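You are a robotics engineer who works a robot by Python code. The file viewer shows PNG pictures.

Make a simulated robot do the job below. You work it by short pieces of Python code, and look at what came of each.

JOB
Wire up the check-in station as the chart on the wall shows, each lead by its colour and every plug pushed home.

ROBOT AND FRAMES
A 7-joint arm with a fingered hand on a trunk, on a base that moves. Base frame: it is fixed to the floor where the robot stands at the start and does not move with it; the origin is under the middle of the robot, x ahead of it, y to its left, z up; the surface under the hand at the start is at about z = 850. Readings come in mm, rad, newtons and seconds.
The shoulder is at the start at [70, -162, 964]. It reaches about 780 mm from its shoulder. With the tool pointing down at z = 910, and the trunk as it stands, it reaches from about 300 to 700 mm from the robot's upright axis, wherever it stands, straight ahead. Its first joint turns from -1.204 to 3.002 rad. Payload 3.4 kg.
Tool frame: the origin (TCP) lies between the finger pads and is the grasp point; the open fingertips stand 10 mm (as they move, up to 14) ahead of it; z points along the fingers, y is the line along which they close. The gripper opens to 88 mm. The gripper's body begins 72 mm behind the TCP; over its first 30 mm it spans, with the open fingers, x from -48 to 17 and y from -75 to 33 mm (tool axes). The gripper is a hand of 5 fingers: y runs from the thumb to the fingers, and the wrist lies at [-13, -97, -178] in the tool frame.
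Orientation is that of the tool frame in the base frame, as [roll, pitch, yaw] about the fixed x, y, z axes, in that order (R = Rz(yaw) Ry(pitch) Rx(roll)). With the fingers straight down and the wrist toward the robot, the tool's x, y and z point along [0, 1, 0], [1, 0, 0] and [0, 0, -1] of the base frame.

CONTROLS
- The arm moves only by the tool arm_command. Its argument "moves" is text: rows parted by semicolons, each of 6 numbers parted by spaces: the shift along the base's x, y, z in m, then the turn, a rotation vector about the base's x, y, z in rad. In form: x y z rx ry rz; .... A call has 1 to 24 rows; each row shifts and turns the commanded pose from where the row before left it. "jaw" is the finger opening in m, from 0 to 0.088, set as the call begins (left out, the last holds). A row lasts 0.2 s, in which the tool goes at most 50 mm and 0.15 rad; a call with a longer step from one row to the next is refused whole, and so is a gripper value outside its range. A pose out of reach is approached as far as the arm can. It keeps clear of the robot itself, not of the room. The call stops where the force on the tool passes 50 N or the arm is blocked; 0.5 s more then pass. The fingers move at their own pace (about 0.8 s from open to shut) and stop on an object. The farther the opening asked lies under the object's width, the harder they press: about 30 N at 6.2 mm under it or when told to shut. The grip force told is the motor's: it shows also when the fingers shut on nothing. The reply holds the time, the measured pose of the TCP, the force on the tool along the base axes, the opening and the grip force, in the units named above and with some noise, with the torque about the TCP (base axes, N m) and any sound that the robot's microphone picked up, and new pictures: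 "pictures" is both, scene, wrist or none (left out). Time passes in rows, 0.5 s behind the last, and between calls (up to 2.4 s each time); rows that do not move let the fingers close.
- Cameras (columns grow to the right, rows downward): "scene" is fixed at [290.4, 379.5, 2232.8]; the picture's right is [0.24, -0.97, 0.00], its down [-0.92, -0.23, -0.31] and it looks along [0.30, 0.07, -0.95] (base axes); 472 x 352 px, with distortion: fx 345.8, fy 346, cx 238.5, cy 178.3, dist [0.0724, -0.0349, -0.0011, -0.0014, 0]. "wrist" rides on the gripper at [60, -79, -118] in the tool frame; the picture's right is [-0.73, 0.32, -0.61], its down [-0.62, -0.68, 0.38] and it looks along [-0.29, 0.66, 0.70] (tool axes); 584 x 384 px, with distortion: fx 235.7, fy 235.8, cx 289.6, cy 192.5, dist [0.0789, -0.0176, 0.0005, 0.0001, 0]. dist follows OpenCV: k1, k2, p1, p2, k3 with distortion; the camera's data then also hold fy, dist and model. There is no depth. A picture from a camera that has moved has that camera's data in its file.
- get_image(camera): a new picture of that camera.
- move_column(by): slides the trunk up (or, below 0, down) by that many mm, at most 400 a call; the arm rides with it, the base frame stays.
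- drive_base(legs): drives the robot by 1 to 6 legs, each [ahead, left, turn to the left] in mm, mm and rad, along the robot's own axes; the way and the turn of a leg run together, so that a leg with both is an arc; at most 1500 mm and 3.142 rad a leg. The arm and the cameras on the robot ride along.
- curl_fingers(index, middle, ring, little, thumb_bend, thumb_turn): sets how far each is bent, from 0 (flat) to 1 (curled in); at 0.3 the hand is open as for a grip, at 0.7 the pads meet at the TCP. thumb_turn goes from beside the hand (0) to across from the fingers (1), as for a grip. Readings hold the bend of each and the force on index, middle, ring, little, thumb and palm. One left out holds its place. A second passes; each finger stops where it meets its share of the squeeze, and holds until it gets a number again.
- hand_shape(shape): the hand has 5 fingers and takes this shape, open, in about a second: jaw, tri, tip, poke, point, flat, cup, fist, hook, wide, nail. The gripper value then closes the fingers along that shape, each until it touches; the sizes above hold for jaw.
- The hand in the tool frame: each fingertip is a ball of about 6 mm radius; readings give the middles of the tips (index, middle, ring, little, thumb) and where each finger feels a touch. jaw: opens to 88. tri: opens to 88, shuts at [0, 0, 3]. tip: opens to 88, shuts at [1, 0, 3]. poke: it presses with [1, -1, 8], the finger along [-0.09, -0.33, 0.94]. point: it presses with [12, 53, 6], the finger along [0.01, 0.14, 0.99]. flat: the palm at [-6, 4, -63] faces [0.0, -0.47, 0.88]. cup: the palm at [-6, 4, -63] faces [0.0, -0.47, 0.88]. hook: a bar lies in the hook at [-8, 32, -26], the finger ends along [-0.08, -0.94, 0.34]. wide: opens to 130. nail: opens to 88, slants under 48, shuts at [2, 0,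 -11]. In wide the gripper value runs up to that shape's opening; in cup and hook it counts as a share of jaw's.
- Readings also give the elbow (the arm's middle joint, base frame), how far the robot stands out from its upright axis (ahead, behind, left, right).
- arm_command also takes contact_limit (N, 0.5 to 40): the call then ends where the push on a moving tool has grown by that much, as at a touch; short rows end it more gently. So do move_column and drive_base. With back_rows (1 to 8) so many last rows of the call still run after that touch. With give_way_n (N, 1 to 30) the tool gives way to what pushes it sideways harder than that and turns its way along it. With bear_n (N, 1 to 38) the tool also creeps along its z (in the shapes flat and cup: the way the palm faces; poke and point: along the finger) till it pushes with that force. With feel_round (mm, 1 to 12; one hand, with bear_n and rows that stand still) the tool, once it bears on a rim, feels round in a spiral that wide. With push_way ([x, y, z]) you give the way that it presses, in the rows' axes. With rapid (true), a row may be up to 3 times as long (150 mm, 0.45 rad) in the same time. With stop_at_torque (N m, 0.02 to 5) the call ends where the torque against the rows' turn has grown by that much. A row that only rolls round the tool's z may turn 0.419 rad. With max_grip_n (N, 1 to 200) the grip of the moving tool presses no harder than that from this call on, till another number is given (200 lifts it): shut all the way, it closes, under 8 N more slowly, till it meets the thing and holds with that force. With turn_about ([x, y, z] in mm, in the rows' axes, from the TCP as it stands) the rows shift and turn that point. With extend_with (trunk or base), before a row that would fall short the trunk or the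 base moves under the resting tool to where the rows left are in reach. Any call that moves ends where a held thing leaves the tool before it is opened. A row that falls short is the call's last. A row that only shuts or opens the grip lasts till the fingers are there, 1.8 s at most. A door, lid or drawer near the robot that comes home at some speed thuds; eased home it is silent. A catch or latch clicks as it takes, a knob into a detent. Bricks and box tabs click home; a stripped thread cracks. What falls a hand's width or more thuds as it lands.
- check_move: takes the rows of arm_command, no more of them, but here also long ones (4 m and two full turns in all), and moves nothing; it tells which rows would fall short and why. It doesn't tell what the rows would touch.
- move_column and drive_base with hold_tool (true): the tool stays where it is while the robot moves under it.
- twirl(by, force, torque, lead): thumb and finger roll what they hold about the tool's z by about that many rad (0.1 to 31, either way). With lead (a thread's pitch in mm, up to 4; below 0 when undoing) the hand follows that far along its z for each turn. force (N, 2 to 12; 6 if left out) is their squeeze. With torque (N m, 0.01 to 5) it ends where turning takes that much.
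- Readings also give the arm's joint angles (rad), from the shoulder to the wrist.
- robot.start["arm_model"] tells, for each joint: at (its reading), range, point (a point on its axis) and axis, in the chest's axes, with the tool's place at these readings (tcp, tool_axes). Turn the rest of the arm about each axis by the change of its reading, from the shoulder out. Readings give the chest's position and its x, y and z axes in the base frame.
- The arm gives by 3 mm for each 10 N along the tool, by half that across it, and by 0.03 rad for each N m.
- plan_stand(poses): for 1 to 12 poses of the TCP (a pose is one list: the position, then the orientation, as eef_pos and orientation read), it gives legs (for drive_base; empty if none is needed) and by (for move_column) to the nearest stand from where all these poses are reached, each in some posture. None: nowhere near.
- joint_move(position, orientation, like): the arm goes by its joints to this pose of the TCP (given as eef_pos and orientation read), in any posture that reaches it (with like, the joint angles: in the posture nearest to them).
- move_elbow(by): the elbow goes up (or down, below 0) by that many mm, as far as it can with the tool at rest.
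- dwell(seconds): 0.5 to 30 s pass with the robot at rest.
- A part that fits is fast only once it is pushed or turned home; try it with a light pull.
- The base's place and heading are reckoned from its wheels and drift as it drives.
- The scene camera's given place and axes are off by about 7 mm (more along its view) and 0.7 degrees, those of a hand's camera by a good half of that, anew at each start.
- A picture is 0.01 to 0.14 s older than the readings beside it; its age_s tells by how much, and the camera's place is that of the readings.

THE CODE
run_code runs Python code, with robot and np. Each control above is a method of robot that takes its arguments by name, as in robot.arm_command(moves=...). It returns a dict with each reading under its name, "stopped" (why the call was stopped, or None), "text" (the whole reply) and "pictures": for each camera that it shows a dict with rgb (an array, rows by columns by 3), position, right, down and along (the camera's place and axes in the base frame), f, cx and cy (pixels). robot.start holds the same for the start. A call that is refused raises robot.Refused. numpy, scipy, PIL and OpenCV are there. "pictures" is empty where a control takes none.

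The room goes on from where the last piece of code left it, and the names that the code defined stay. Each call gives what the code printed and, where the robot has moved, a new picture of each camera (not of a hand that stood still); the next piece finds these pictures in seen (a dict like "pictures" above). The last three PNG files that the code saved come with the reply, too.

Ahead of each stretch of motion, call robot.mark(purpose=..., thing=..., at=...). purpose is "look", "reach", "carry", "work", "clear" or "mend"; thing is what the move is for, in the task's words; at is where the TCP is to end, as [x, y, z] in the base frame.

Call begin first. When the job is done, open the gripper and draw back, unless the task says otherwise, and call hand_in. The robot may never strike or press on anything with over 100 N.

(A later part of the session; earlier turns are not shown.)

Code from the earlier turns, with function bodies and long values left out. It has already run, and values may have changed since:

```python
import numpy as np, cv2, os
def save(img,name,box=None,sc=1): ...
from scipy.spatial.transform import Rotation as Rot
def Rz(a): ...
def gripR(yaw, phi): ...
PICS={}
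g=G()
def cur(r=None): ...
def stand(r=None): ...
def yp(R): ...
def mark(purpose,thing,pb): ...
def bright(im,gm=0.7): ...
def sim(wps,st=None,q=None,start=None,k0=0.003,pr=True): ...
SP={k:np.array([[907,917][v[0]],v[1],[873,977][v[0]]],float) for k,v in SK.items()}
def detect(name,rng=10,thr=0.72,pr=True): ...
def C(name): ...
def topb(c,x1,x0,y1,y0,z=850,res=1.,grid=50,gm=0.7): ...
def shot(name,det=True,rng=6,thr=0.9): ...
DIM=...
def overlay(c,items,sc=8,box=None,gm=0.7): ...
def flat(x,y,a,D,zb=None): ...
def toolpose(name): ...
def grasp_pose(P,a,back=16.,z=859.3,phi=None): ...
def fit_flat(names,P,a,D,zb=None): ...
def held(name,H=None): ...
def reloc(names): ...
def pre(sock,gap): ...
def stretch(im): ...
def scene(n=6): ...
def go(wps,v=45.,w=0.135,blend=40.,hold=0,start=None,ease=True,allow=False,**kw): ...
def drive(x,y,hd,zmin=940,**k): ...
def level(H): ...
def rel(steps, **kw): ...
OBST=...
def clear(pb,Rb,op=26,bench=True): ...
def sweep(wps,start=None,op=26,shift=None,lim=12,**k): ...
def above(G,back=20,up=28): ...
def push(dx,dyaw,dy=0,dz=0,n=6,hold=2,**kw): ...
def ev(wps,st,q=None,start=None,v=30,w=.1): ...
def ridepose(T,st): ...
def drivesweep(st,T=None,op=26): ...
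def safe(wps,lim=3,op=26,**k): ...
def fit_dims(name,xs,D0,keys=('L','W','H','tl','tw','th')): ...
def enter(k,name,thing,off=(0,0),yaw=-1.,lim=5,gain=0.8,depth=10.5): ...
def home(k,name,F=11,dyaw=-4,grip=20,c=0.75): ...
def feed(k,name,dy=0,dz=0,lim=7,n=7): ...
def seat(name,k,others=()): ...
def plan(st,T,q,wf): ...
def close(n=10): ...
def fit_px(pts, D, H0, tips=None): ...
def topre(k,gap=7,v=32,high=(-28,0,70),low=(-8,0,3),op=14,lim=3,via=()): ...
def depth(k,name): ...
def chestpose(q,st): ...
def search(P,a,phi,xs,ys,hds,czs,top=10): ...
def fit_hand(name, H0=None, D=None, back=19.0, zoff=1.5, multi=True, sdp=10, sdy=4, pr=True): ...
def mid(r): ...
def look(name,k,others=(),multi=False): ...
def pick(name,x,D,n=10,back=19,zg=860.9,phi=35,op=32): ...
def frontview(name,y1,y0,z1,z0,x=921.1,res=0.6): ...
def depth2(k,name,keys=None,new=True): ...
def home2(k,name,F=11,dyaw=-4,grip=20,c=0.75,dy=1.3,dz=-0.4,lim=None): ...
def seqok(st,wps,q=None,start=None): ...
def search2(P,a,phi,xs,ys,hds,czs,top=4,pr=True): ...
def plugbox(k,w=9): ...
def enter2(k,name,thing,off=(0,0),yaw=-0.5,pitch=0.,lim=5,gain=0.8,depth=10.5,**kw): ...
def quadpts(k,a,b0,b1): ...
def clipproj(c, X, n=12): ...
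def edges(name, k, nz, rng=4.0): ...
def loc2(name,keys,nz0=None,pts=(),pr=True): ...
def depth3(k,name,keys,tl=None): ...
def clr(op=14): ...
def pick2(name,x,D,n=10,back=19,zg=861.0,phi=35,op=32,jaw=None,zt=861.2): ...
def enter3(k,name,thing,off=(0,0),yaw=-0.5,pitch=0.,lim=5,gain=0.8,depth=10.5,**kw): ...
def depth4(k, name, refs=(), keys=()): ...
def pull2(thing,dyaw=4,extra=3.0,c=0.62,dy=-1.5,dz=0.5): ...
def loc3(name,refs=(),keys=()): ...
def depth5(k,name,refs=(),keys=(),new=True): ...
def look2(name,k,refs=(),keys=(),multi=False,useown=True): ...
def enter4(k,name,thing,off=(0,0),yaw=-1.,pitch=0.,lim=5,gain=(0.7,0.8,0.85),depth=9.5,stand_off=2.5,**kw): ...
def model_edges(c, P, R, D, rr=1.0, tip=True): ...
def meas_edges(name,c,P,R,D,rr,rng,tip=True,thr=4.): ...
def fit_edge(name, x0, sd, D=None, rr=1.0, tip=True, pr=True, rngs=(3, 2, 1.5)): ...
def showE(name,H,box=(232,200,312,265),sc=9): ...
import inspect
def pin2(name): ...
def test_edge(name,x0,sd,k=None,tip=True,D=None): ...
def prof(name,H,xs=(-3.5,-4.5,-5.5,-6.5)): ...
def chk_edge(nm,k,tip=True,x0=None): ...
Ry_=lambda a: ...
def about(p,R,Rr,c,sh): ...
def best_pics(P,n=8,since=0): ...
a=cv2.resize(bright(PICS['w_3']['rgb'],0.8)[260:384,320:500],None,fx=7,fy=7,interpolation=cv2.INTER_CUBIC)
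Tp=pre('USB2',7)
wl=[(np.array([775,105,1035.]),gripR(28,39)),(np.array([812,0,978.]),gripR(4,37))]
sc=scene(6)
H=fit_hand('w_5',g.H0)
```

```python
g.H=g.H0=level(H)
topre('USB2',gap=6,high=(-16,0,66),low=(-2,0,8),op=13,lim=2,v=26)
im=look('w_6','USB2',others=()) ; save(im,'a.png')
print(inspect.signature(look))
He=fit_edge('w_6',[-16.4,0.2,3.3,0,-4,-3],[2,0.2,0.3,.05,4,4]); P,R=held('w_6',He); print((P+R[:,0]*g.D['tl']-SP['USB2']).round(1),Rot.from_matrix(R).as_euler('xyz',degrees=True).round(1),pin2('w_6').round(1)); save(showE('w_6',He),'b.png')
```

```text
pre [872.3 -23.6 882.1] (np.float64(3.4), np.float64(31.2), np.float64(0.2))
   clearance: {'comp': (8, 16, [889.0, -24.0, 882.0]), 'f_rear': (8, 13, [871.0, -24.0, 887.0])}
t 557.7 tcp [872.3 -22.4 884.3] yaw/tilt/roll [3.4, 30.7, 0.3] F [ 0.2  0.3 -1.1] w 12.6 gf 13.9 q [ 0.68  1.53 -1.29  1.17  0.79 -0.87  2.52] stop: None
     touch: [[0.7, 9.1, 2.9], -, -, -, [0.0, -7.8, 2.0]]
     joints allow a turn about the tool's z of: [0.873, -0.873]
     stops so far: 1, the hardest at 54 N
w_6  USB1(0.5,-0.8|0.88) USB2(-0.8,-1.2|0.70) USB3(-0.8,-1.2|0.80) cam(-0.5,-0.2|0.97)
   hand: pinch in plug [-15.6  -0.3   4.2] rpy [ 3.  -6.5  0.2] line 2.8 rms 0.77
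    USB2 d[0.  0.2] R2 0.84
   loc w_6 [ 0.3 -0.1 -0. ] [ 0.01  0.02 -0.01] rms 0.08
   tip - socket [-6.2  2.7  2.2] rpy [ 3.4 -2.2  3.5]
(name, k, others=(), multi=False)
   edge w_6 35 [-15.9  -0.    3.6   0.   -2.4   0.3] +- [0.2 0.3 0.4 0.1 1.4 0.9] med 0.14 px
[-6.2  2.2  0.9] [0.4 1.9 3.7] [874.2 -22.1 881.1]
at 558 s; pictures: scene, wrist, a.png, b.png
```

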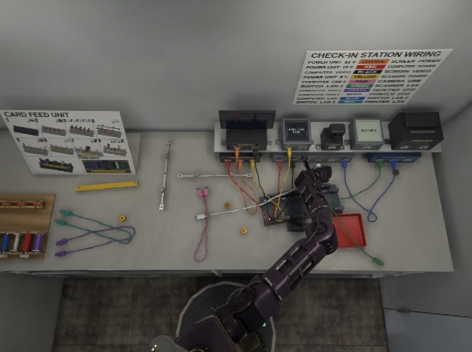

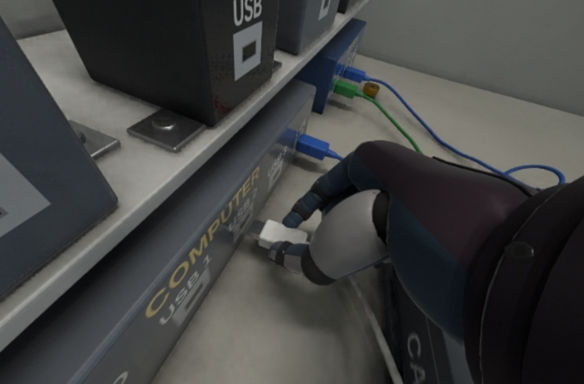

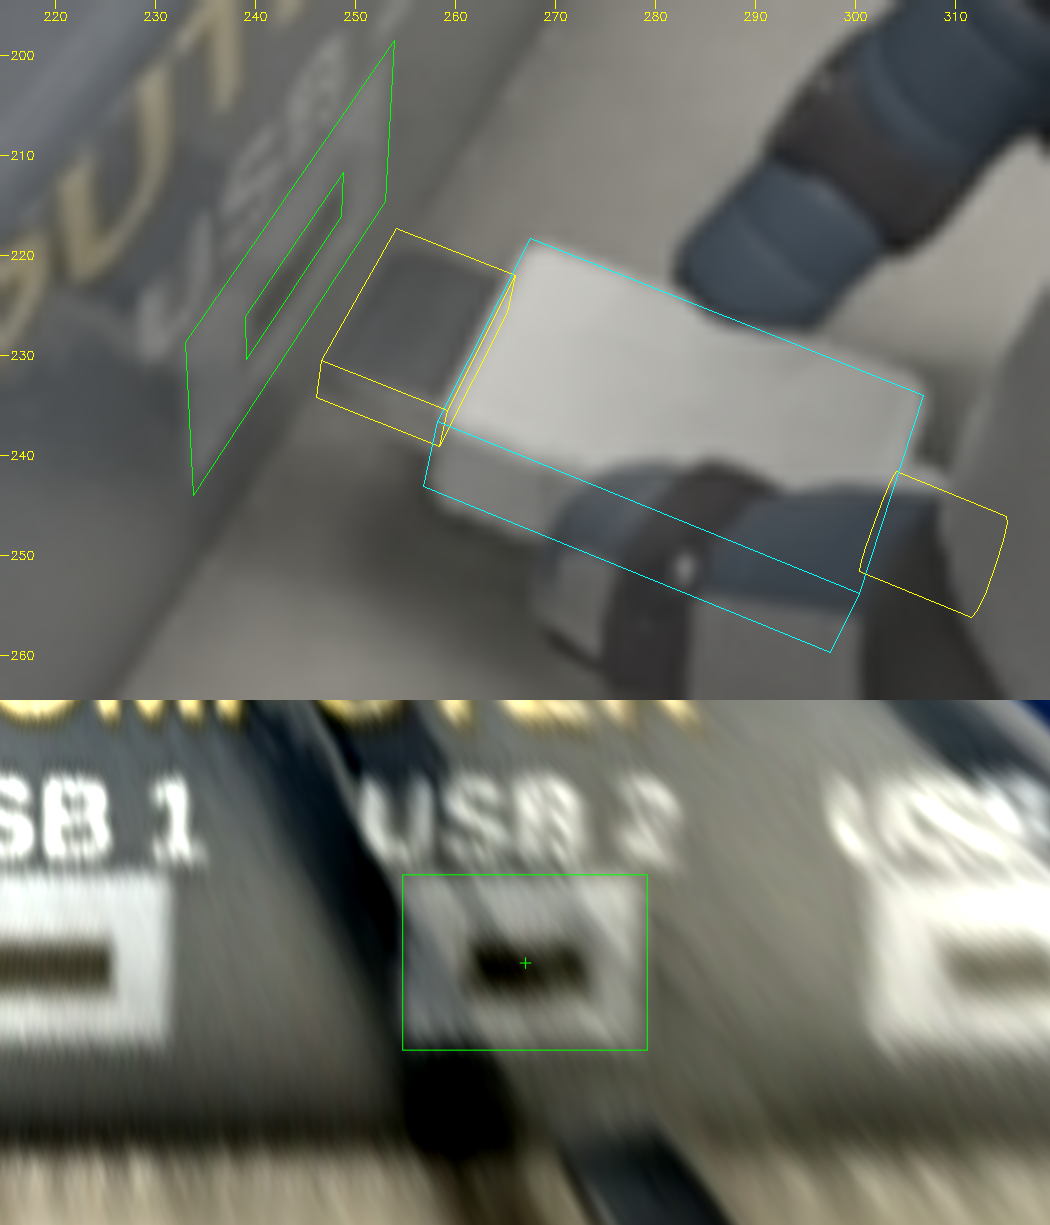

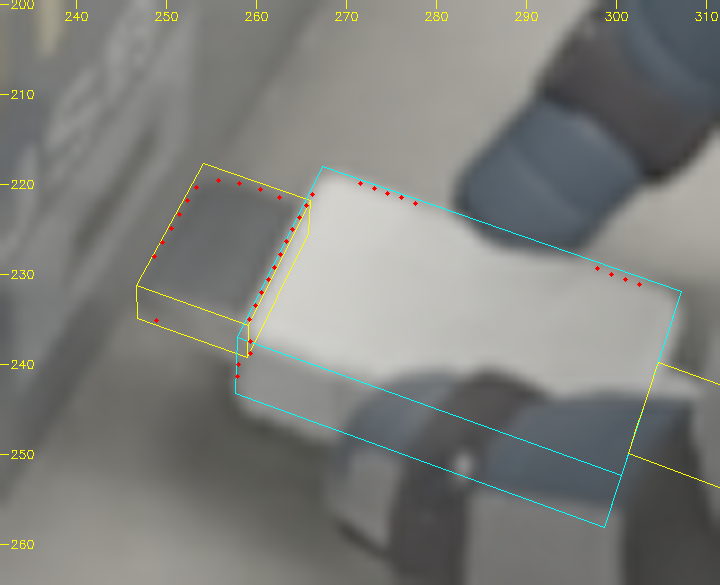

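```python
enter4('USB2','w_6','white lead: plug into COMPUTER USB 2',off=(-0.1,0.2),yaw=-1.,lim=4.5,gain=(0.3,0.,0.9),depth=8.5,stand_off=3.0)
im=depth5('USB2','w_7',refs=[('cLAN',DIM['l'])],keys=('USB1','USB3','cam')); save(im,'a.png')
```

```text
corr [ 6.2 -2.8 -2. ] [-1.   0.  -4.1]
t 559.8 tcp [880.8 -25.6 881.6] yaw/tilt/roll [-0.7, 31.0, -1.0] F [-2.9 -0.7  0.4] w 12.6 gf 14.0 q [ 0.7   1.47 -1.27  1.09  0.78 -0.94  2.52] stop: stopped in row 8: the force on the tool changed by as much as was asked; the commanded pose now lies on the row's line, as far along as the tool got
     touch: [[-0.5, 8.9, 3.2], -, -, -, [-0.3, -7.8, 1.9]]
     joints allow a turn about the tool's z of: [0.698, -1.047]
     stops so far: 1, the hardest at 54 N
     stopped in row 8: the force on the tool changed by as much as was asked; the commanded pose now lies on the row's line, as far along as the tool got
    [13.1, 0.0, 0.1, 0.0, 13.0, 0.0] [-0.1, 12.2, 3.6] [-0.1, -12.5, 2.6]
   loc2 w_7 0 [-0.5 -0.5  0.2] [0.   0.01 0.01] rms 0.24
   [2 refs] gap 8.3 depth 0.7 off [-2.4 -0.1] tip [ 0.7 -2.6  0.4] rpy [ 2.6 -3.4 -1.3] pinch [882.3 -25.5 878.9] tcp [880.2 -25.5 881.7]
at 560 s; pictures: scene, wrist, a.png
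```

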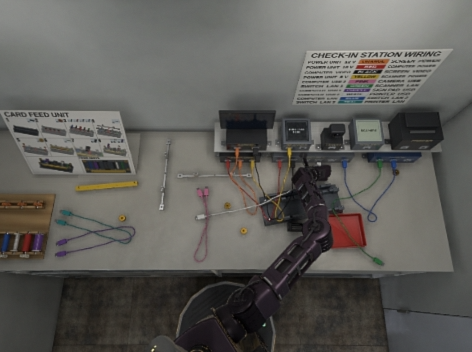

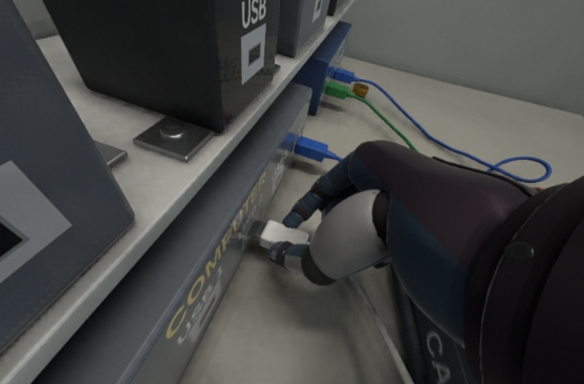

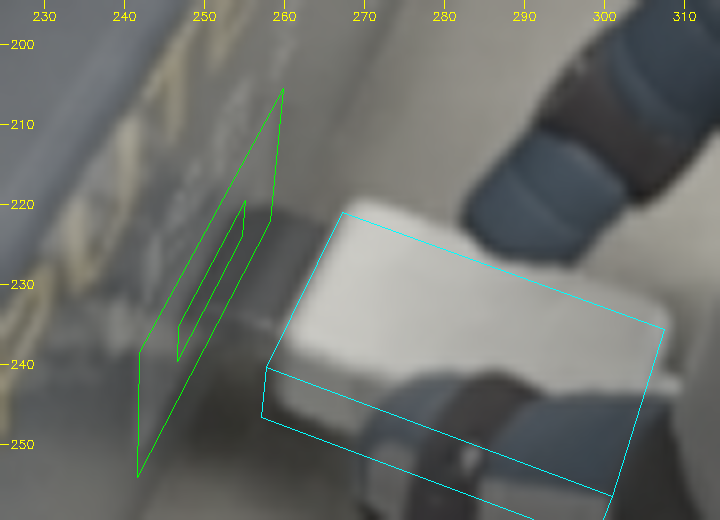

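```python
r=rel([(-2.6,0.2,0),(-1.0,1.0,0),(0,1.2,0)]+[(1.4,0.1,0)]*7,contact_limit=5)
im=depth5('USB2','w_8',refs=[('cLAN',DIM['l'])],keys=('USB1','USB3','cam')); save(im,'a.png')
```

```text
t 562.3 tcp [881.6 -22.9 882.2] yaw/tilt/roll [-0.8, 31.1, -0.9] F [-2.1 -2.1  1.2] w 12.6 gf 13.9 q [ 0.71  1.46 -1.26  1.09  0.77 -0.95  2.52] stop: stopped in row 10: the force on the tool changed by as much as was asked; the commanded pose now lies on the row's line, as far along as the tool got
     touch: [[0.9, 8.7, 3.3], -, -, -, [-0.1, -8.6, 2.4]]
     joints allow a turn about the tool's z of: [0.698, -1.047]
     stops so far: 1, the hardest at 54 N
     stopped in row 10: the force on the tool changed by as much as was asked; the commanded pose now lies on the row's line, as far along as the tool got
    [13.6, 0.0, 0.0, 0.0, 11.9, 0.0] [-0.1, 12.2, 3.6] [-0.1, -12.5, 2.6]
   loc2 w_8 0 [-0.  -0.2 -0.2] [-0.01  0.02 -0.01] rms 0.33
   [2 refs] gap 6.3 depth 2.7 off [0.1 0.9] tip [ 2.6 -0.1  1.7] rpy [ 2.5 -5.2 -1.6] pinch [883.1 -22.8 879.5] tcp [881.9 -22.7 882.1]
at 562 s; pictures: scene, wrist, a.png
```

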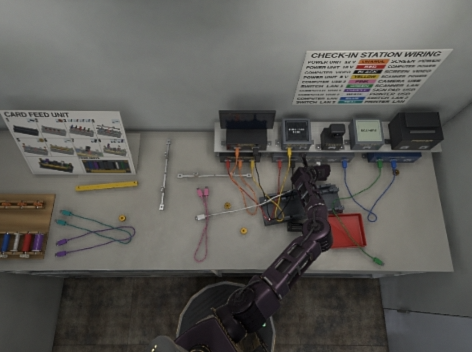

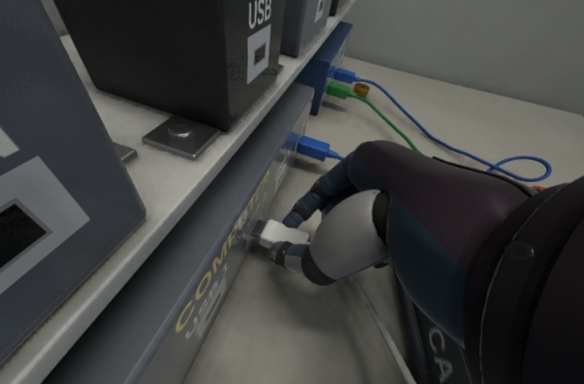

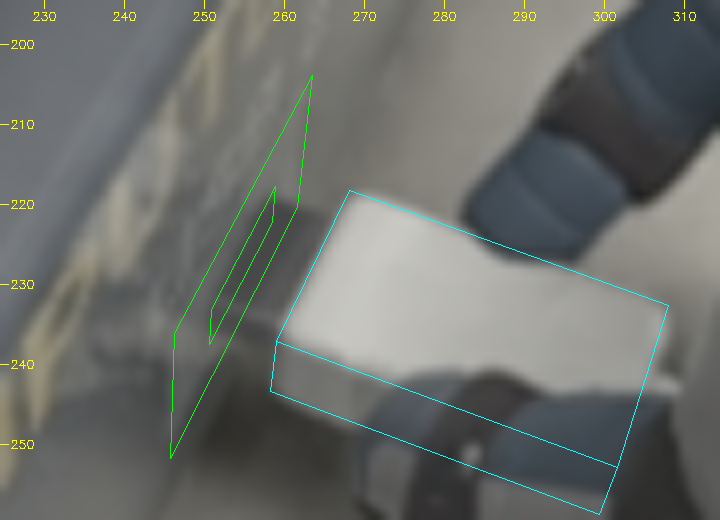

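```python
p1,R1=cur(); safe([(p1+[9,1,0],Rz(np.radians(-4))@R1)],op=13,blend=1,lim=2)
mark('work','white lead: push the plug home in COMPUTER USB 2',p1+[6,1,0])
r=push(11.5,-4,dy=1.2,dz=-1.0,n=7,hold=2,contact_limit=14,max_grip_n=16,jaw=0.0)
im=depth5('USB2','w_9',refs=[('cLAN',DIM['l'])],keys=('USB1','USB3','cam')); save(im,'a.png')
```

```text
clearance: {'comp': (6, 16, [891.0, -22.0, 882.0])}
t 564.3 tcp [890.2 -22.2 883.3] yaw/tilt/roll [-4.9, 30.8, -0.8] F [-9.3 -1.5  1.9] w 13.5 gf 15.6 q [ 0.75  1.39 -1.23  0.98  0.78 -1.01  2.48] stop: None
     mean force: [-8.93, -3.63, 1.93]
     touch: [[1.0, 9.0, 2.7], -, -, -, [-1.2, -7.9, 2.5]]
     joints allow a turn about the tool's z of: [0.524, -1.222]
     heard: snap
     stops so far: 1, the hardest at 54 N
    [16.5, 0.0, 0.1, 0.0, 14.4, 0.0] [-0.5, 11.2, 2.7] [-1.2, -12.2, 0.7] M [-0.02   0.004 -0.05 ]
   pinch [890.4 -21.8 881.4] line -1.0
   loc2 w_9 0 [-0.2 -0.4  0.3] [ 0.    0.02 -0.01] rms 0.37
   [2 refs] gap -0.1 depth 9.1 off [-0.   1.8] tip [ 9.  -0.5  3.3] rpy [ 2.5 -9.6 -3.2] pinch [890.4 -21.8 881.4] tcp [890.3 -22.7 882.7]
at 564 s; pictures: scene, wrist, a.png
```

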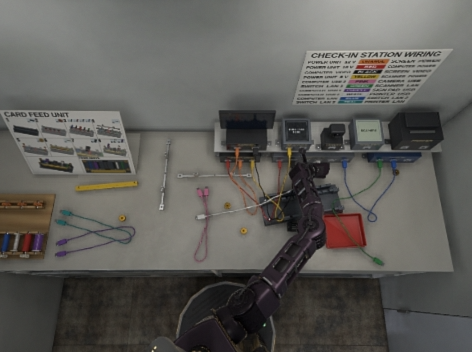

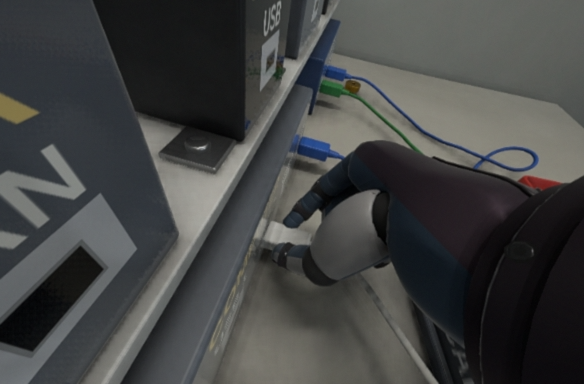

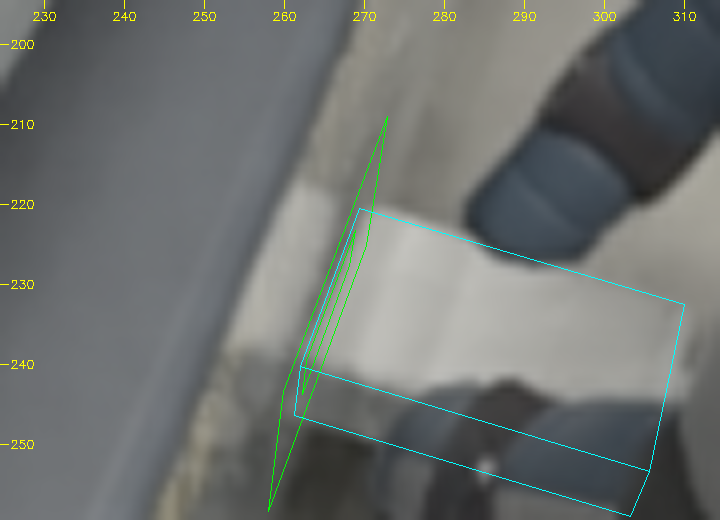

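```python
pull2('white lead in COMPUTER USB 2',dyaw=4,extra=3.2,dy=-1.5,dz=-0.3)
im=depth5('USB2','w_10',refs=[('cLAN',DIM['l'])],keys=('USB1','USB3','cam')); save(im,'a.png')
sc=scene(8); save(topb(sc,900,460,620,150,res=0.4),'b.png')
```

```text
t 565.5 tcp [886.7 -21.9 880.9] yaw/tilt/roll [-0.7, 30.7, -0.9] F [ 1.9 -3.4 -0.4] w 13.5 gf 15.7 q [ 0.71  1.45 -1.25  1.07  0.77 -0.95  2.5 ] stop: None
     mean force: [2.75, -2.1, 0.51]
     touch: [[3.1, 9.1, 2.8], -, -, -, [3.0, -7.9, 1.5]]
     joints allow a turn about the tool's z of: [0.698, -1.047]
     stops so far: 1, the hardest at 54 N
    [15.0, 0.0, 0.0, 0.1, 12.4, 0.0] [2.2, 10.9, 3.4] [3.2, -11.6, 2.5] M [-0.04  -0.042 -0.01 ]
   pinch [890.6 -21.6 879.7] line -1.7
   PULL [ 2.2 -2.7  0.5] pinch moved 0.1
   loc2 w_10 0 [-0.9 -0.8 -0. ] [0.01 0.02 0.  ] rms 0.45
   [2 refs] gap 1.7 depth 7.3 off [-0.2  0.2] tip [ 7.2 -0.5  1.1] rpy [ 1.6 -6.2 -1.6] pinch [890.6 -21.6 879.7] tcp [886.  -22.3 880.6]
at 566 s; pictures: scene, wrist, a.png, b.png
```

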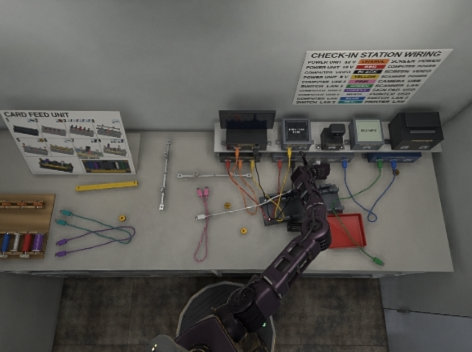

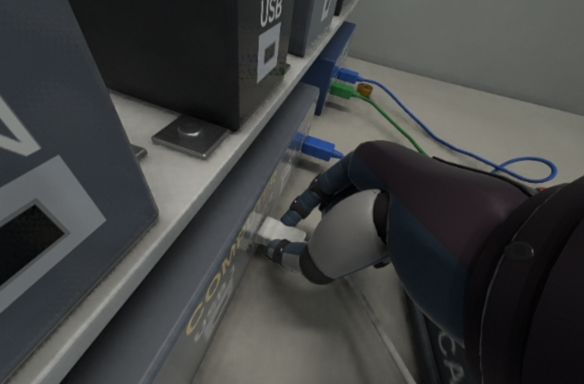

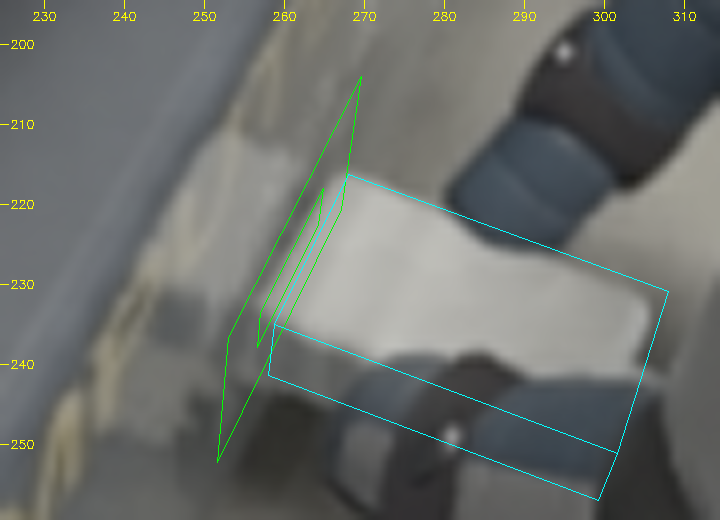

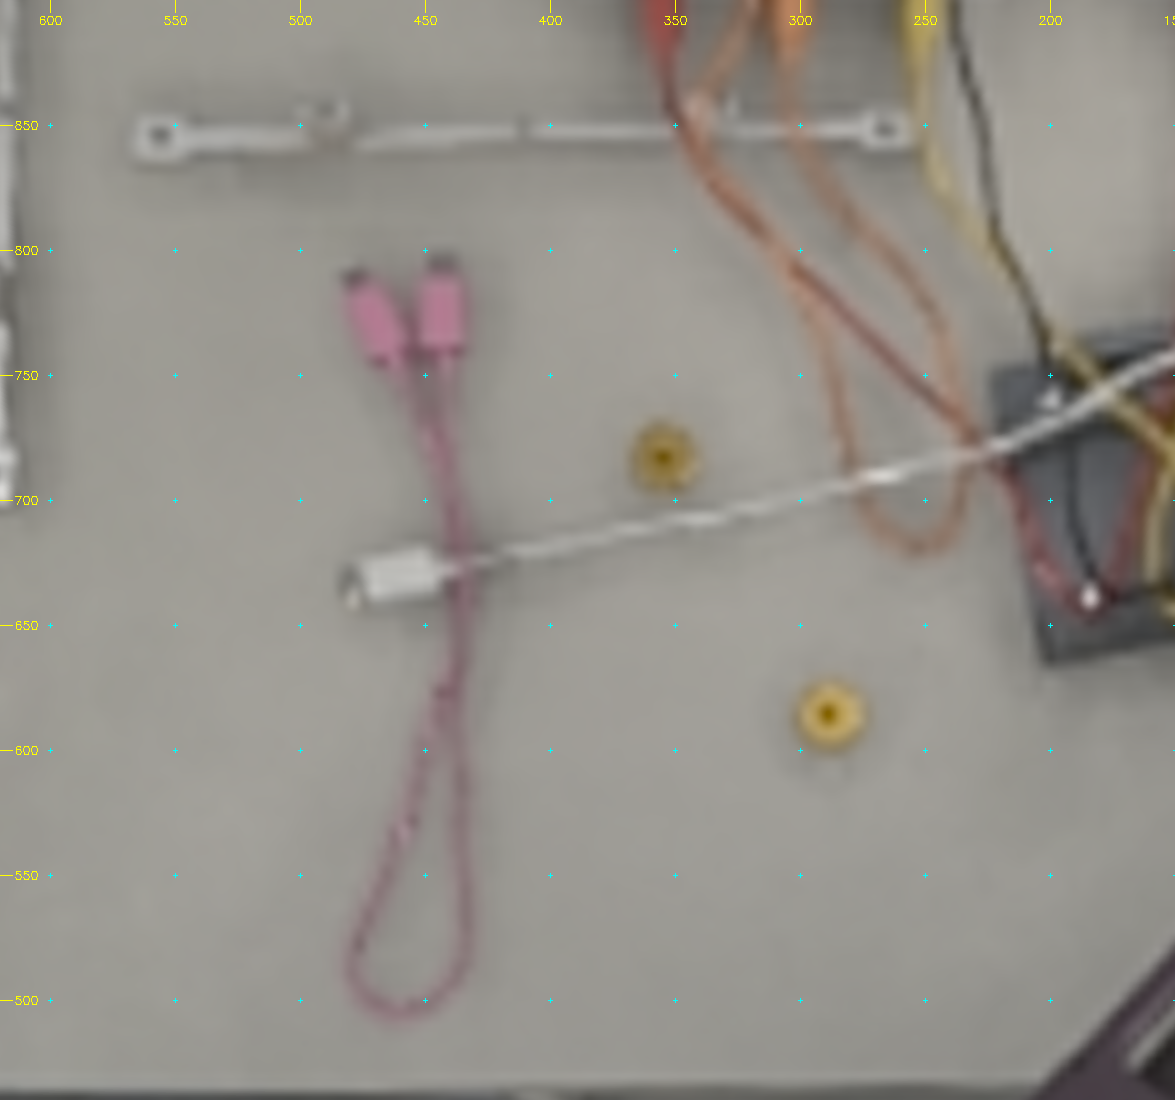

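```python
res=search2((789,443),0,36,[183],[680,720,760,800,840],[36],[1193],top=8)
p1,R1=cur(); print(stand())
Ap=above(grasp_pose([789,443,0],0,-4,861,36),8,36)
st=(183,760,36,1193)
Tr=ridepose((Ap[0]+[-25,0,110],gripR(5,36)),st); print(Tr[0],yp(Tr[1]))
wps=[(p1+[-6,0,24],R1),(np.array([835,-15,965.]),gripR(2,33)),Tr]
q,mm,ww=sim(wps); sweep(wps,op=26,blend=25); drivesweep(st[:3],T=Tr)
```

```text
(789, 443) 0 0
(np.float64(180.57105129630247), np.float64(377.306472142365), np.float64(35.97979998128567), 1193.1)
[ 757.45925492   60.10306655 1007.        ] (np.float64(5.0), np.float64(36.0), np.float64(-0.0))
   [881. -22. 905.] err 0.0 marg 0.44 [ 0.73  1.5  -1.23  1.1   0.8  -0.98  2.46] elbow [ 544.   64. 1163.] low 1145.0
   [835. -15. 965.] err 0.0 marg 0.40 [ 0.71  1.78 -1.25  1.52  0.8  -1.01  2.6 ] elbow [ 497.   28. 1229.] low 1163.0
   [ 757.   60. 1007.] err 0.0 marg 0.13 [ 0.76  2.   -1.26  2.09  0.7  -1.24  2.87] elbow [ 450.   13. 1274.] low 1229.0
   clearance: {'comp': (10, 16, [887.0, -22.0, 881.0])}
   drive: clearance (82, 'f_pinRL', 16, [758.0, 178.0, 1007.0]) base x max 183 hand [[757.0, 60.0, 1007.0], [759.0, 266.0, 1007.0], [760.0, 443.0, 1007.0]]
at 566 s; pictures: none, as the robot has not moved
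```

```python
for ys in (760,800,840,880):
  for ph in (36,33):
    st=(183,ys,36,1193); G=grasp_pose([789,443,0],0,19,861,ph); G0=(G[0]+[24,0,0],G[1]); Ap=above(G0,8,36)
    Tr=ridepose((Ap[0]+[-15,0,100],gripR(3,ph)),st); wps=[(p1+[-6,0,24],R1),(np.array([835,-15,965.]),gripR(2,33)),Tr]
    o=ev(wps,stand(),start=cur()); o2=ev([Ap,G0,G,(G[0]+[20,0,200],G[1])],st,q=o[-1][3],start=(Ap[0]+[-15,0,100],gripR(3,ph)))
    print(ys,ph,[(round(a[0],1),round(a[1],2)) for a in o+o2],o2[-2][3].round(2) if len(o2)>1 else '')
```

```text
760 36 [(np.float64(0.0), np.float64(0.44)), (np.float64(0.0), np.float64(0.4)), (0.0, np.float64(0.11)), (24.5, np.float64(0.0))] 
760 33 [(np.float64(0.0), np.float64(0.44)), (np.float64(0.0), np.float64(0.4)), (0.0, np.float64(0.13)), (2.5, np.float64(0.0)), (14.9, np.float64(0.0)), (39.2, np.float64(0.0))] [ 0.66  1.6  -1.41  1.69  0.57 -1.18  3.  ]
800 36 [(np.float64(0.0), np.float64(0.44)), (np.float64(0.0), np.float64(0.4)), (0.0, np.float64(0.15)), (17.1, np.float64(0.0))] 
800 33 [(np.float64(0.0), np.float64(0.44)), (np.float64(0.0), np.float64(0.4)), (0.0, np.float64(0.23)), (0.0, np.float64(0.02)), (9.6, np.float64(0.0)), (33.4, np.float64(0.0))] [ 0.72  1.65 -1.53  1.62  0.57 -1.05  3.  ]
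840 36 [(np.float64(0.0), np.float64(0.44)), (np.float64(0.0), np.float64(0.4)), (0.0, np.float64(0.19)), (8.1, np.float64(0.0)), (28.2, np.float64(0.0))] [ 0.82  1.78 -1.62  1.66  0.54 -0.96  3.  ]
840 33 [(np.float64(0.0), np.float64(0.44)), (np.float64(0.0), np.float64(0.4)), (0.0, np.float64(0.28)), (0.0, np.float64(0.06)), (1.7, np.float64(0.0)), (26.3, np.float64(0.0))] [ 0.76  1.68 -1.62  1.52  0.58 -0.91  3.  ]
880 36 [(np.float64(0.0), np.float64(0.44)), (np.float64(0.0), np.float64(0.4)), (0.0, np.float64(0.24)), (0.0, np.float64(0.01)), (22.2, np.float64(0.0))] [ 0.83  1.8  -1.69  1.54  0.56 -0.82  3.  ]
880 33 [(np.float64(0.0), np.float64(0.44)), (np.float64(0.0), np.float64(0.4)), (0.0, np.float64(0.34)), (0.0, np.float64(0.1)), (0.0, np.float64(0.03)), (19.2, np.float64(0.0))] [ 0.77  1.69 -1.69  1.41  0.61 -0.77  2.98]
at 566 s; pictures: none, as the robot has not moved
```

```python
out=[]
for hd in (10,18,26,36):
 for ys in (720,780,840,900):
  for cz in (1193,):
    ph=32; st=(183,ys,hd,cz); G=grasp_pose([789,443,0],0,19,861,ph); G0=(G[0]+[24,0,0],G[1]); Ap=above(G0,8,36); S0=(Ap[0]+[-15,0,100],gripR(3,ph))
    Tr=ridepose(S0,st); wps=[(p1+[-6,0,24],R1),(np.array([835,-15,965.]),gripR(2,33)),Tr]
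    o=ev(wps,stand(),start=cur()); o2=ev([Ap,G0,G,(G[0]+[40,0,230],gripR(0,40))],st,q=o[-1][3],start=S0)
    if len(o2)==4 and max(a[0] for a in o+o2)<3: print(hd,ys,[float(round(a[1],2)) for a in o+o2],o2[-2][3].round(2),Tr[0].round(),round(yp(Tr[1])[0]))
```

```text
10 900 [0.44, 0.4, 0.11, 0.11, 0.25, 0.31, 0.0] [ 0.73  1.21 -1.08  1.36  0.46 -1.1   2.44] [909. 224. 997.] 29
18 900 [0.44, 0.4, 0.24, 0.24, 0.35, 0.4, 0.08] [ 0.61  1.41 -1.14  1.42  0.53 -1.01  2.61] [881. 124. 997.] 21
26 840 [0.44, 0.4, 0.21, 0.21, 0.23, 0.14, 0.05] [ 0.57  1.54 -1.25  1.61  0.54 -1.09  2.86] [828.  88. 997.] 13
26 900 [0.44, 0.4, 0.4, 0.34, 0.31, 0.2, 0.2] [ 0.6   1.58 -1.34  1.44  0.58 -0.88  2.81] [839.  29. 997.] 13
at 566 s; pictures: none, as the robot has not moved
```

```python
plugbox('USB2'); ph=32; st=(183,890,26,1193)
G=grasp_pose([789,443,0],0,19,861,ph); G0=(G[0]+[24,0,0],G[1]); Ap=above(G0,8,36); S0=(np.array([745,440,1015.]),gripR(2,ph))
Tr=ridepose(S0,st); print(Tr[0],yp(Tr[1])); wps=[(p1+[-6,0,24],R1),(np.array([838,-12,960.]),gripR(2,32)),Tr]
q,mm,ww=sim(wps); sim([Ap,G0,G],st=st,q=q,start=S0)
ob=OBST.pop('p_USB2'); safe(wps,op=26,blend=25); OBST['p_USB2']=ob; assert drivesweep(st[:3],T=Tr)>20
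mark('clear','white lead',wps[0][0]); rel([(1.2,-0.5,0),(0,0,0)],jaw=0.026)
mark('reach','pink lead: right plug',G[0]); go(wps,v=40,blend=25)
shot('p_0',rng=8,thr=.85)
drive(*st[:3]); shot('p_1',rng=10,thr=.85)
```

```text
[ 812.05281499   31.51060444 1015.        ] (np.float64(12.0), np.float64(32.0), np.float64(-0.0))
   [881. -22. 905.] err 0.0 marg 0.44 [ 0.73  1.5  -1.23  1.1   0.8  -0.98  2.46] elbow [ 544.   64. 1163.] low 1145.0
   [838. -12. 960.] err 0.0 marg 0.39 [ 0.72  1.76 -1.24  1.5   0.81 -1.03  2.57] elbow [ 501.   30. 1223.] low 1163.0
   [ 812.   32. 1015.] err 0.0 marg 0.37 [ 0.75  1.94 -1.18  1.78  0.83 -1.04  2.5 ] elbow [ 465.   17. 1264.] low 1223.0
   [786. 443. 897.] err 0.0 marg 0.33 [ 0.68  1.61 -1.29  1.48  0.65 -0.96  2.68] elbow [ 466.  504. 1187.] low 1187.0
   [794. 443. 861.] err 0.0 marg 0.29 [ 0.65  1.51 -1.32  1.36  0.61 -0.91  2.71] elbow [ 480.  515. 1162.] low 1162.0
   [770. 443. 861.] err 0.0 marg 0.18 [ 0.61  1.58 -1.34  1.47  0.57 -0.91  2.82] elbow [ 469.  507. 1177.] low 1162.0
   clearance: {'comp': (10, 16, [887.0, -22.0, 881.0])}
   drive: clearance (81, 'p_scPOW', 16, [804.0, 62.0, 1015.0]) base x max 183 hand [[812.0, 32.0, 1015.0], [767.0, 250.0, 1015.0], [745.0, 440.0, 1015.0]]
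t 566.4 tcp [886.1 -22.2 881.1] yaw/tilt/roll [-0.6, 30.7, -0.8] F [0.5 0.1 0.1] w 23.8 gf 0.1 q [ 0.71  1.44 -1.25  1.06  0.78 -0.95  2.49] stop: None
     joints allow a turn about the tool's z of: [0.698, -1.047]
     stops so far: 1, the hardest at 54 N
    [0.1, 0.0, 0.0, 0.0, 0.0, 0.0] [1.2, 18.4, 3.8] [1.4, -18.6, 3.0]
t 568.2 tcp [ 812.3   32.2 1015.5] yaw/tilt/roll [12.0, 32.1, -0.1] F [0.1 1.1 0.2] w 24.6 gf 0.1 q [ 0.74  1.95 -1.17  1.82  0.82 -1.06  2.53] stop: None
     joints allow a turn about the tool's z of: [1.92, -2.967]
     stops so far: 1, the hardest at 54 N
p_0  cPOW(1.0,3.2|0.64) cVID(0.8,3.0|0.37) USB1(1.5,2.2|0.90) USB2(1.0,8.0|0.18) USB3(2.2,2.0|0.81) cLAN(3.0,2.2|0.31) LAN1(3.2,0.2|0.47) LAN2(3.0,0.8|0.40) scPOW(1.0,1.5|0.47) scLAN(1.0,1.0|0.97) cam(1.5,1.0|0.98) sign(2.0,0.8|0.95) prUSB(2.8,0.8|0.88) prLAN(3.0,0.5|0.71)
t 571.5 tcp [ 749.1  438.5 1014.5] yaw/tilt/roll [2.1, 32.2, -0.1] F [ 0.2 -0.   0.7] w 24.6 gf 0.0 q [ 0.74  1.95 -1.17  1.82  0.82 -1.05  2.53] stop: None
     stops so far: 1, the hardest at 54 N
   stand [ 184.8  884.1   25.9 1193.3]
p_1  PU19(1.8,2.2|0.79) PU12(2.8,2.5|0.61) PU5(3.2,2.2|0.57) cPOW(5.0,3.5|0.45) cVID(5.5,3.0|0.24) USB1(7.0,3.2|0.78) USB2(1.0,-3.5|0.26) USB3(7.5,4.2|0.20) cLAN(8.8,1.2|0.31) sPOW(2.8,1.0|0.63) sVID(3.5,1.2|0.55) scPOW(5.0,1.2|0.53) scLAN(4.8,1.5|0.82) cam(7.8,1.5|0.85) sign(10.0,1.5|0.78)
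at 572 s; pictures: scene, wrist
```

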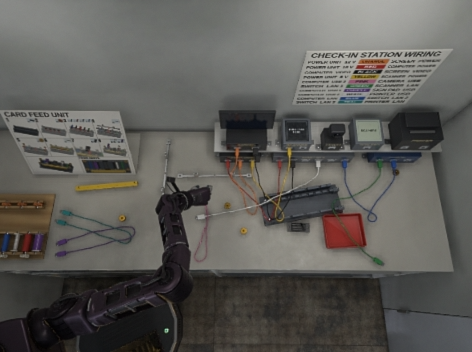

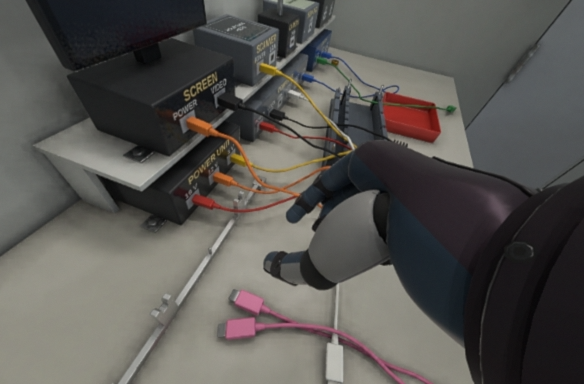

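```python
detect('p_1',12,0.77); reloc(['p_1'])
Du=DIM['u']
xr,e=fit_flat(['p_1'],(789,443),0,Du); print(xr,e); xl,e=fit_flat(['p_1'],(785,475),22,Du); print(xl,e)
xs,Dp=fit_dims('p_1',[xr,xl],Du)
xw,e=fit_flat(['p_1'],(668,476),100,Du); print(xw,e)
save(np.hstack([overlay(C('p_1'),[flat(*xs[0],Dp)+(Dp,),flat(*xs[1],Dp)+(Dp,)],box=[205,280,285,345],sc=10)]),'a.png')
save(cv2.resize(bright(PICS['p_1']['rgb'],0.8)[270:384,200:440],None,fx=6,fy=6,interpolation=cv2.INTER_CUBIC),'b.png')
```

```text
p_1  PU19(1.8,2.2|0.79) PU12(2.8,2.5|0.61) PU5(3.2,2.2|0.57) cPOW(5.0,3.5|0.45) cVID(-6.2,12.0|0.32) USB1(7.0,3.2|0.78) USB2(1.0,-3.5|0.26) USB3(7.5,4.2|0.20) cLAN(8.8,1.2|0.31) sPOW(2.8,1.0|0.63) sVID(3.5,1.2|0.55) scPOW(5.0,1.2|0.53) scLAN(4.8,1.5|0.82) cam(7.8,1.5|0.85) sign(10.5,1.5|0.79)
   odo 1.08 [4.5 3.7 0. ] rms 0.36
[787.60959593 442.38650877   1.40891035] 0.5967436662339413
[782.34529308 475.15769271  27.15345154] 0.46382077355537515
[787.7 443.1   1.6 782.  475.5  27.3  29.   15.6  10.2   7.3  13.4  18.2] rms 0.50
[664.69749244 473.15670529 101.2118973 ] 0.47642043131357203
at 572 s; pictures: a.png, b.png
```

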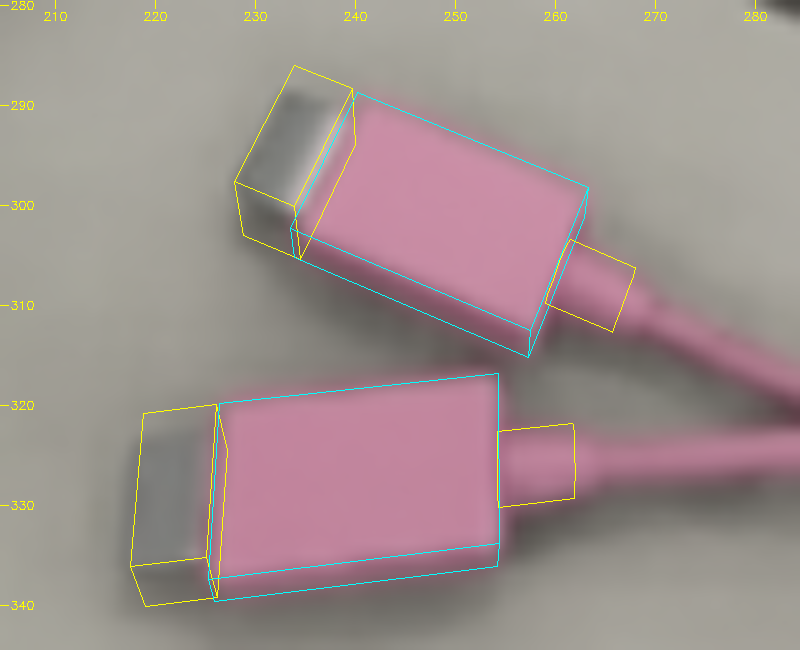

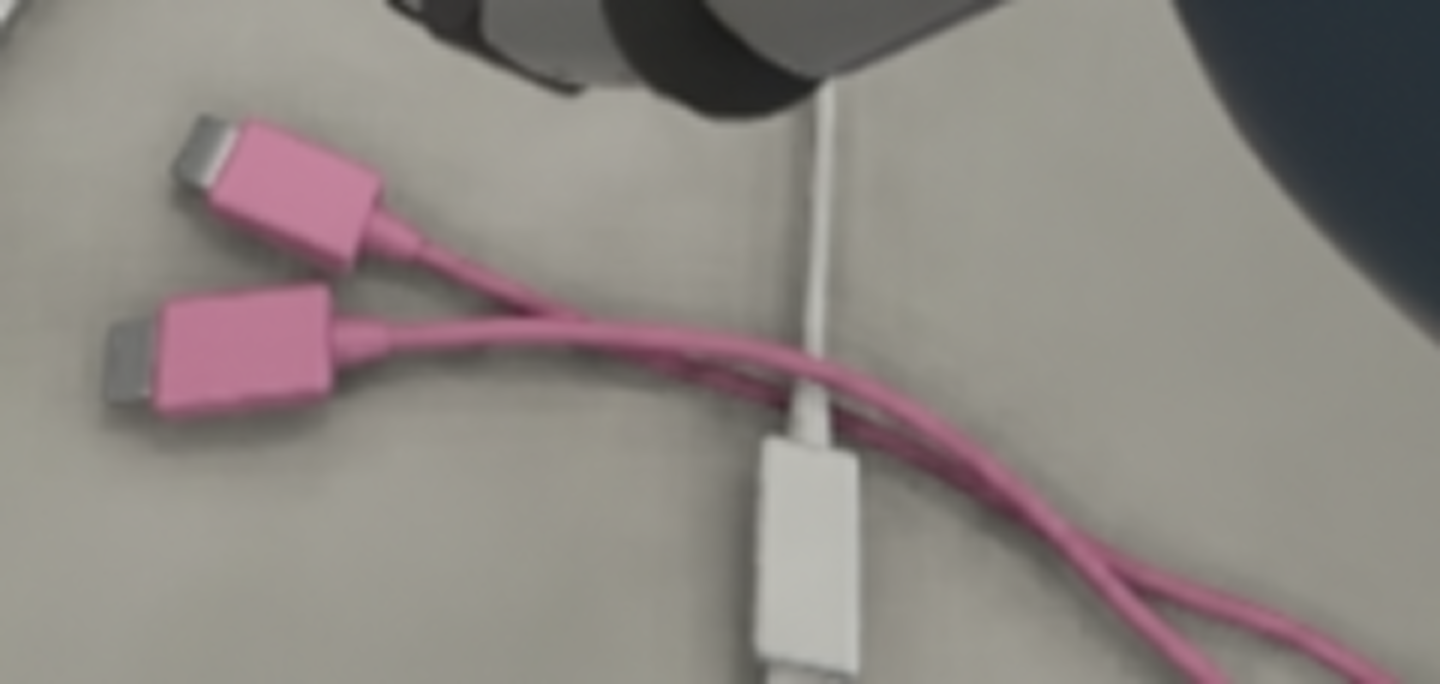

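```python
DIM['up']=dict(L=29.2,W=16.0,H=9.0,tl=8.6,tw=12,th=4.5,rnd=False)
def obplug(nm,x,D):
    a=np.radians(x[2]); d=np.array([np.cos(a),np.sin(a),0]); OBST[nm]=(np.array([x[0],x[1],850.6+D['H']/2])-d*D['L']/2,np.array([D['L']/2,D['W']/2,D['H']/2]),Rz(a))
obplug('PR',xr,DIM['up'])
for back in (-3,0,4,10,18):
    G=grasp_pose([xl[0],xl[1],0],xl[2],back,861.5,32); cl=clear(G[0],G[1],23); print(back,{k:(round(float(v[0]),1),int(v[1])) for k,v in cl.items() if v[0]<12})
G0=grasp_pose([xl[0],xl[1],0],xl[2],-2,861.5,32); Ap=above(G0,4,34); G=grasp_pose([xl[0],xl[1],0],xl[2],19,861.5,32)
sim([Ap,G0,G]); safe([Ap],op=24)
mark('reach','pink lead: left plug',G[0]); go([Ap],v=36,hold=1,jaw=0.0235)
shot('p_2',rng=6,thr=.85); xr,e=fit_flat(['p_2'],xr[:2],xr[2],DIM['up']); print(xr,e); xl,e=fit_flat(['p_2'],xl[:2],xl[2],DIM['up']); print(xl,e)
save(overlay(C('p_2'),[flat(*xr,DIM['up'])+(DIM['up'],),flat(*xl,DIM['up'])+(DIM['up'],)],sc=10),'a.png'); print(g.r['fingertips'])
```

```text
-3 {'PR': (3.8, 9)}
0 {'PR': (3.8, 9)}
4 {'PR': (2.4, 0)}
10 {'PR': (-0.3, 0)}
18 {'PR': (-3.8, 0)}
   [781. 474. 896.] err 0.0 marg 0.36 [ 0.68  1.72 -1.42  1.58  0.44 -0.55  2.6 ] elbow [ 444.  489. 1210.] low 1210.0
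   [784. 476. 862.] err 0.0 marg 0.28 [ 0.68  1.63 -1.48  1.49  0.33 -0.53  2.72] elbow [ 459.  495. 1188.] low 1188.0
   [765. 466. 862.] err 0.0 marg 0.17 [ 0.67  1.68 -1.53  1.54  0.24 -0.51  2.83] elbow [ 450.  491. 1198.] low 1188.0
   clearance: all over 12
t 572.9 tcp [779.3 476.7 895.1] yaw/tilt/roll [27.1, 32.0, 0.3] F [-0.5  0.2 -0.8] w 23.3 gf 0.0 q [ 0.7   1.74 -1.44  1.61  0.42 -0.56  2.62] stop: None
     joints allow a turn about the tool's z of: [1.571, -0.524]
     stops so far: 1, the hardest at 54 N
p_2  PU19(0.8,-2.2|0.69) PU12(0.5,-2.2|0.63) PU5(0.2,-2.2|0.62) cPOW(-1.8,-2.2|0.24) cVID(1.5,6.0|0.21) USB1(-3.0,-2.5|0.69) USB2(-2.2,-5.0|0.34) USB3(6.0,-6.0|-0.01) cLAN(-4.2,-4.2|0.42)
[7.85998449e+02 4.44762552e+02 7.59395480e-01] 0.5816783183315797
[780.38865861 475.34009463  43.00485792] 0.31094479423846955
[[0.1, 18.0, 3.3], [-7.0, -2.5, -40.0], [-20.8, -6.1, -46.5], [-30.0, -6.5, -52.3], [-0.4, -18.9, 2.5]]
at 573 s; pictures: scene, wrist, a.png
```

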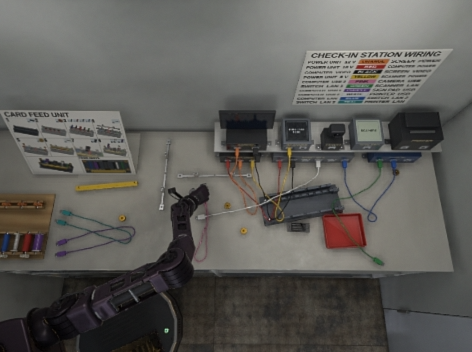

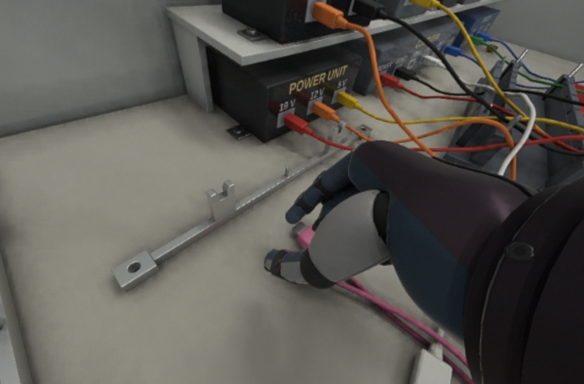

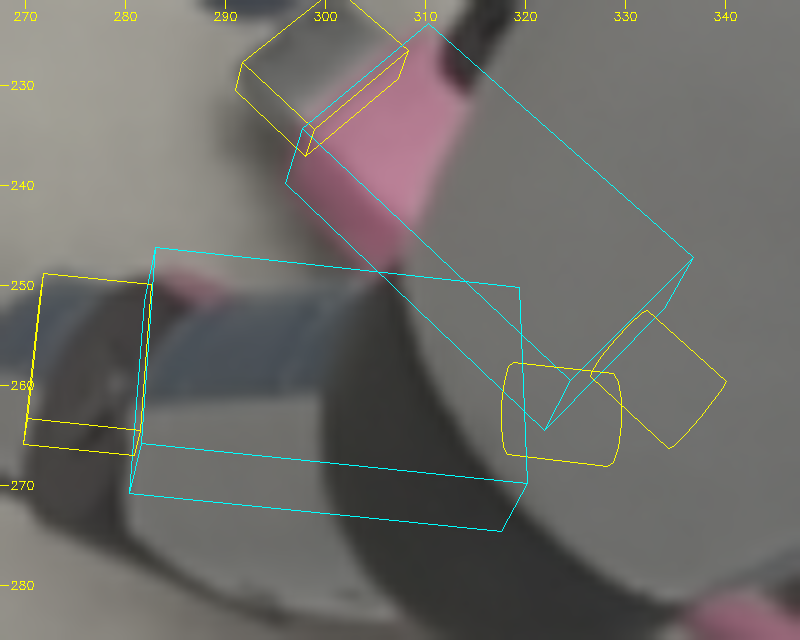

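```python
xl=np.array([782.35,475.16,27.15])+[-1.2,2.0,0]
Dp=DIM['up']; im0=overlay(C('p_2'),[flat(*xl,Dp)+(Dp,)],sc=8); t0=toolpose('p_2'); print(t0[0])
obplug('PR',xr,Dp)
G0=grasp_pose([xl[0],xl[1],0],xl[2],-1,862.2,32); G=grasp_pose([xl[0],xl[1],0],xl[2],18.5,862.0,32); nl=np.array([-np.sin(np.radians(27)),np.cos(np.radians(27)),0])
G=(G[0]+nl*1.0,G[1])
sweep([G0],start=t0,op=23)
r=go([(G0[0]+[0,0,8],G0[1]),G0,G],v=8,blend=3,start=t0,hold=1,contact_limit=5); print(r['finger forces'])
shot('p_3',det=False)
x,e=fit_flat(['p_3'],xl[:2],xl[2],Dp); print(x,e,toolpose('p_3')[0],pin2('p_3'))
save(np.hstack([im0,overlay(C('p_3'),[flat(*x,Dp)+(Dp,)],sc=8)]),'a.png')
```

```text
[779.24464241 476.37360635 894.01349458]
   clearance: {'PR': (4, 9, [782.0, 478.0, 862.0])}
t 575.5 tcp [763.6 467.7 864.1] yaw/tilt/roll [27.1, 31.8, -0.2] F [-1.1 -1.   0.1] w 23.3 gf 0.1 q [ 0.68  1.7  -1.54  1.57  0.22 -0.53  2.84] stop: None
     joints allow a turn about the tool's z of: [1.745, -0.175]
     stops so far: 1, the hardest at 54 N
[0.1, 0.0, 0.0, 0.0, 0.1, 0.0]
[781.48702047 475.5152647   26.59389375] 0.6674881522180687 [764.49716482 467.35174054 863.19706926] [765.54291688 468.38338447 860.65205188]
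at 576 s; pictures: scene, wrist, a.png
```

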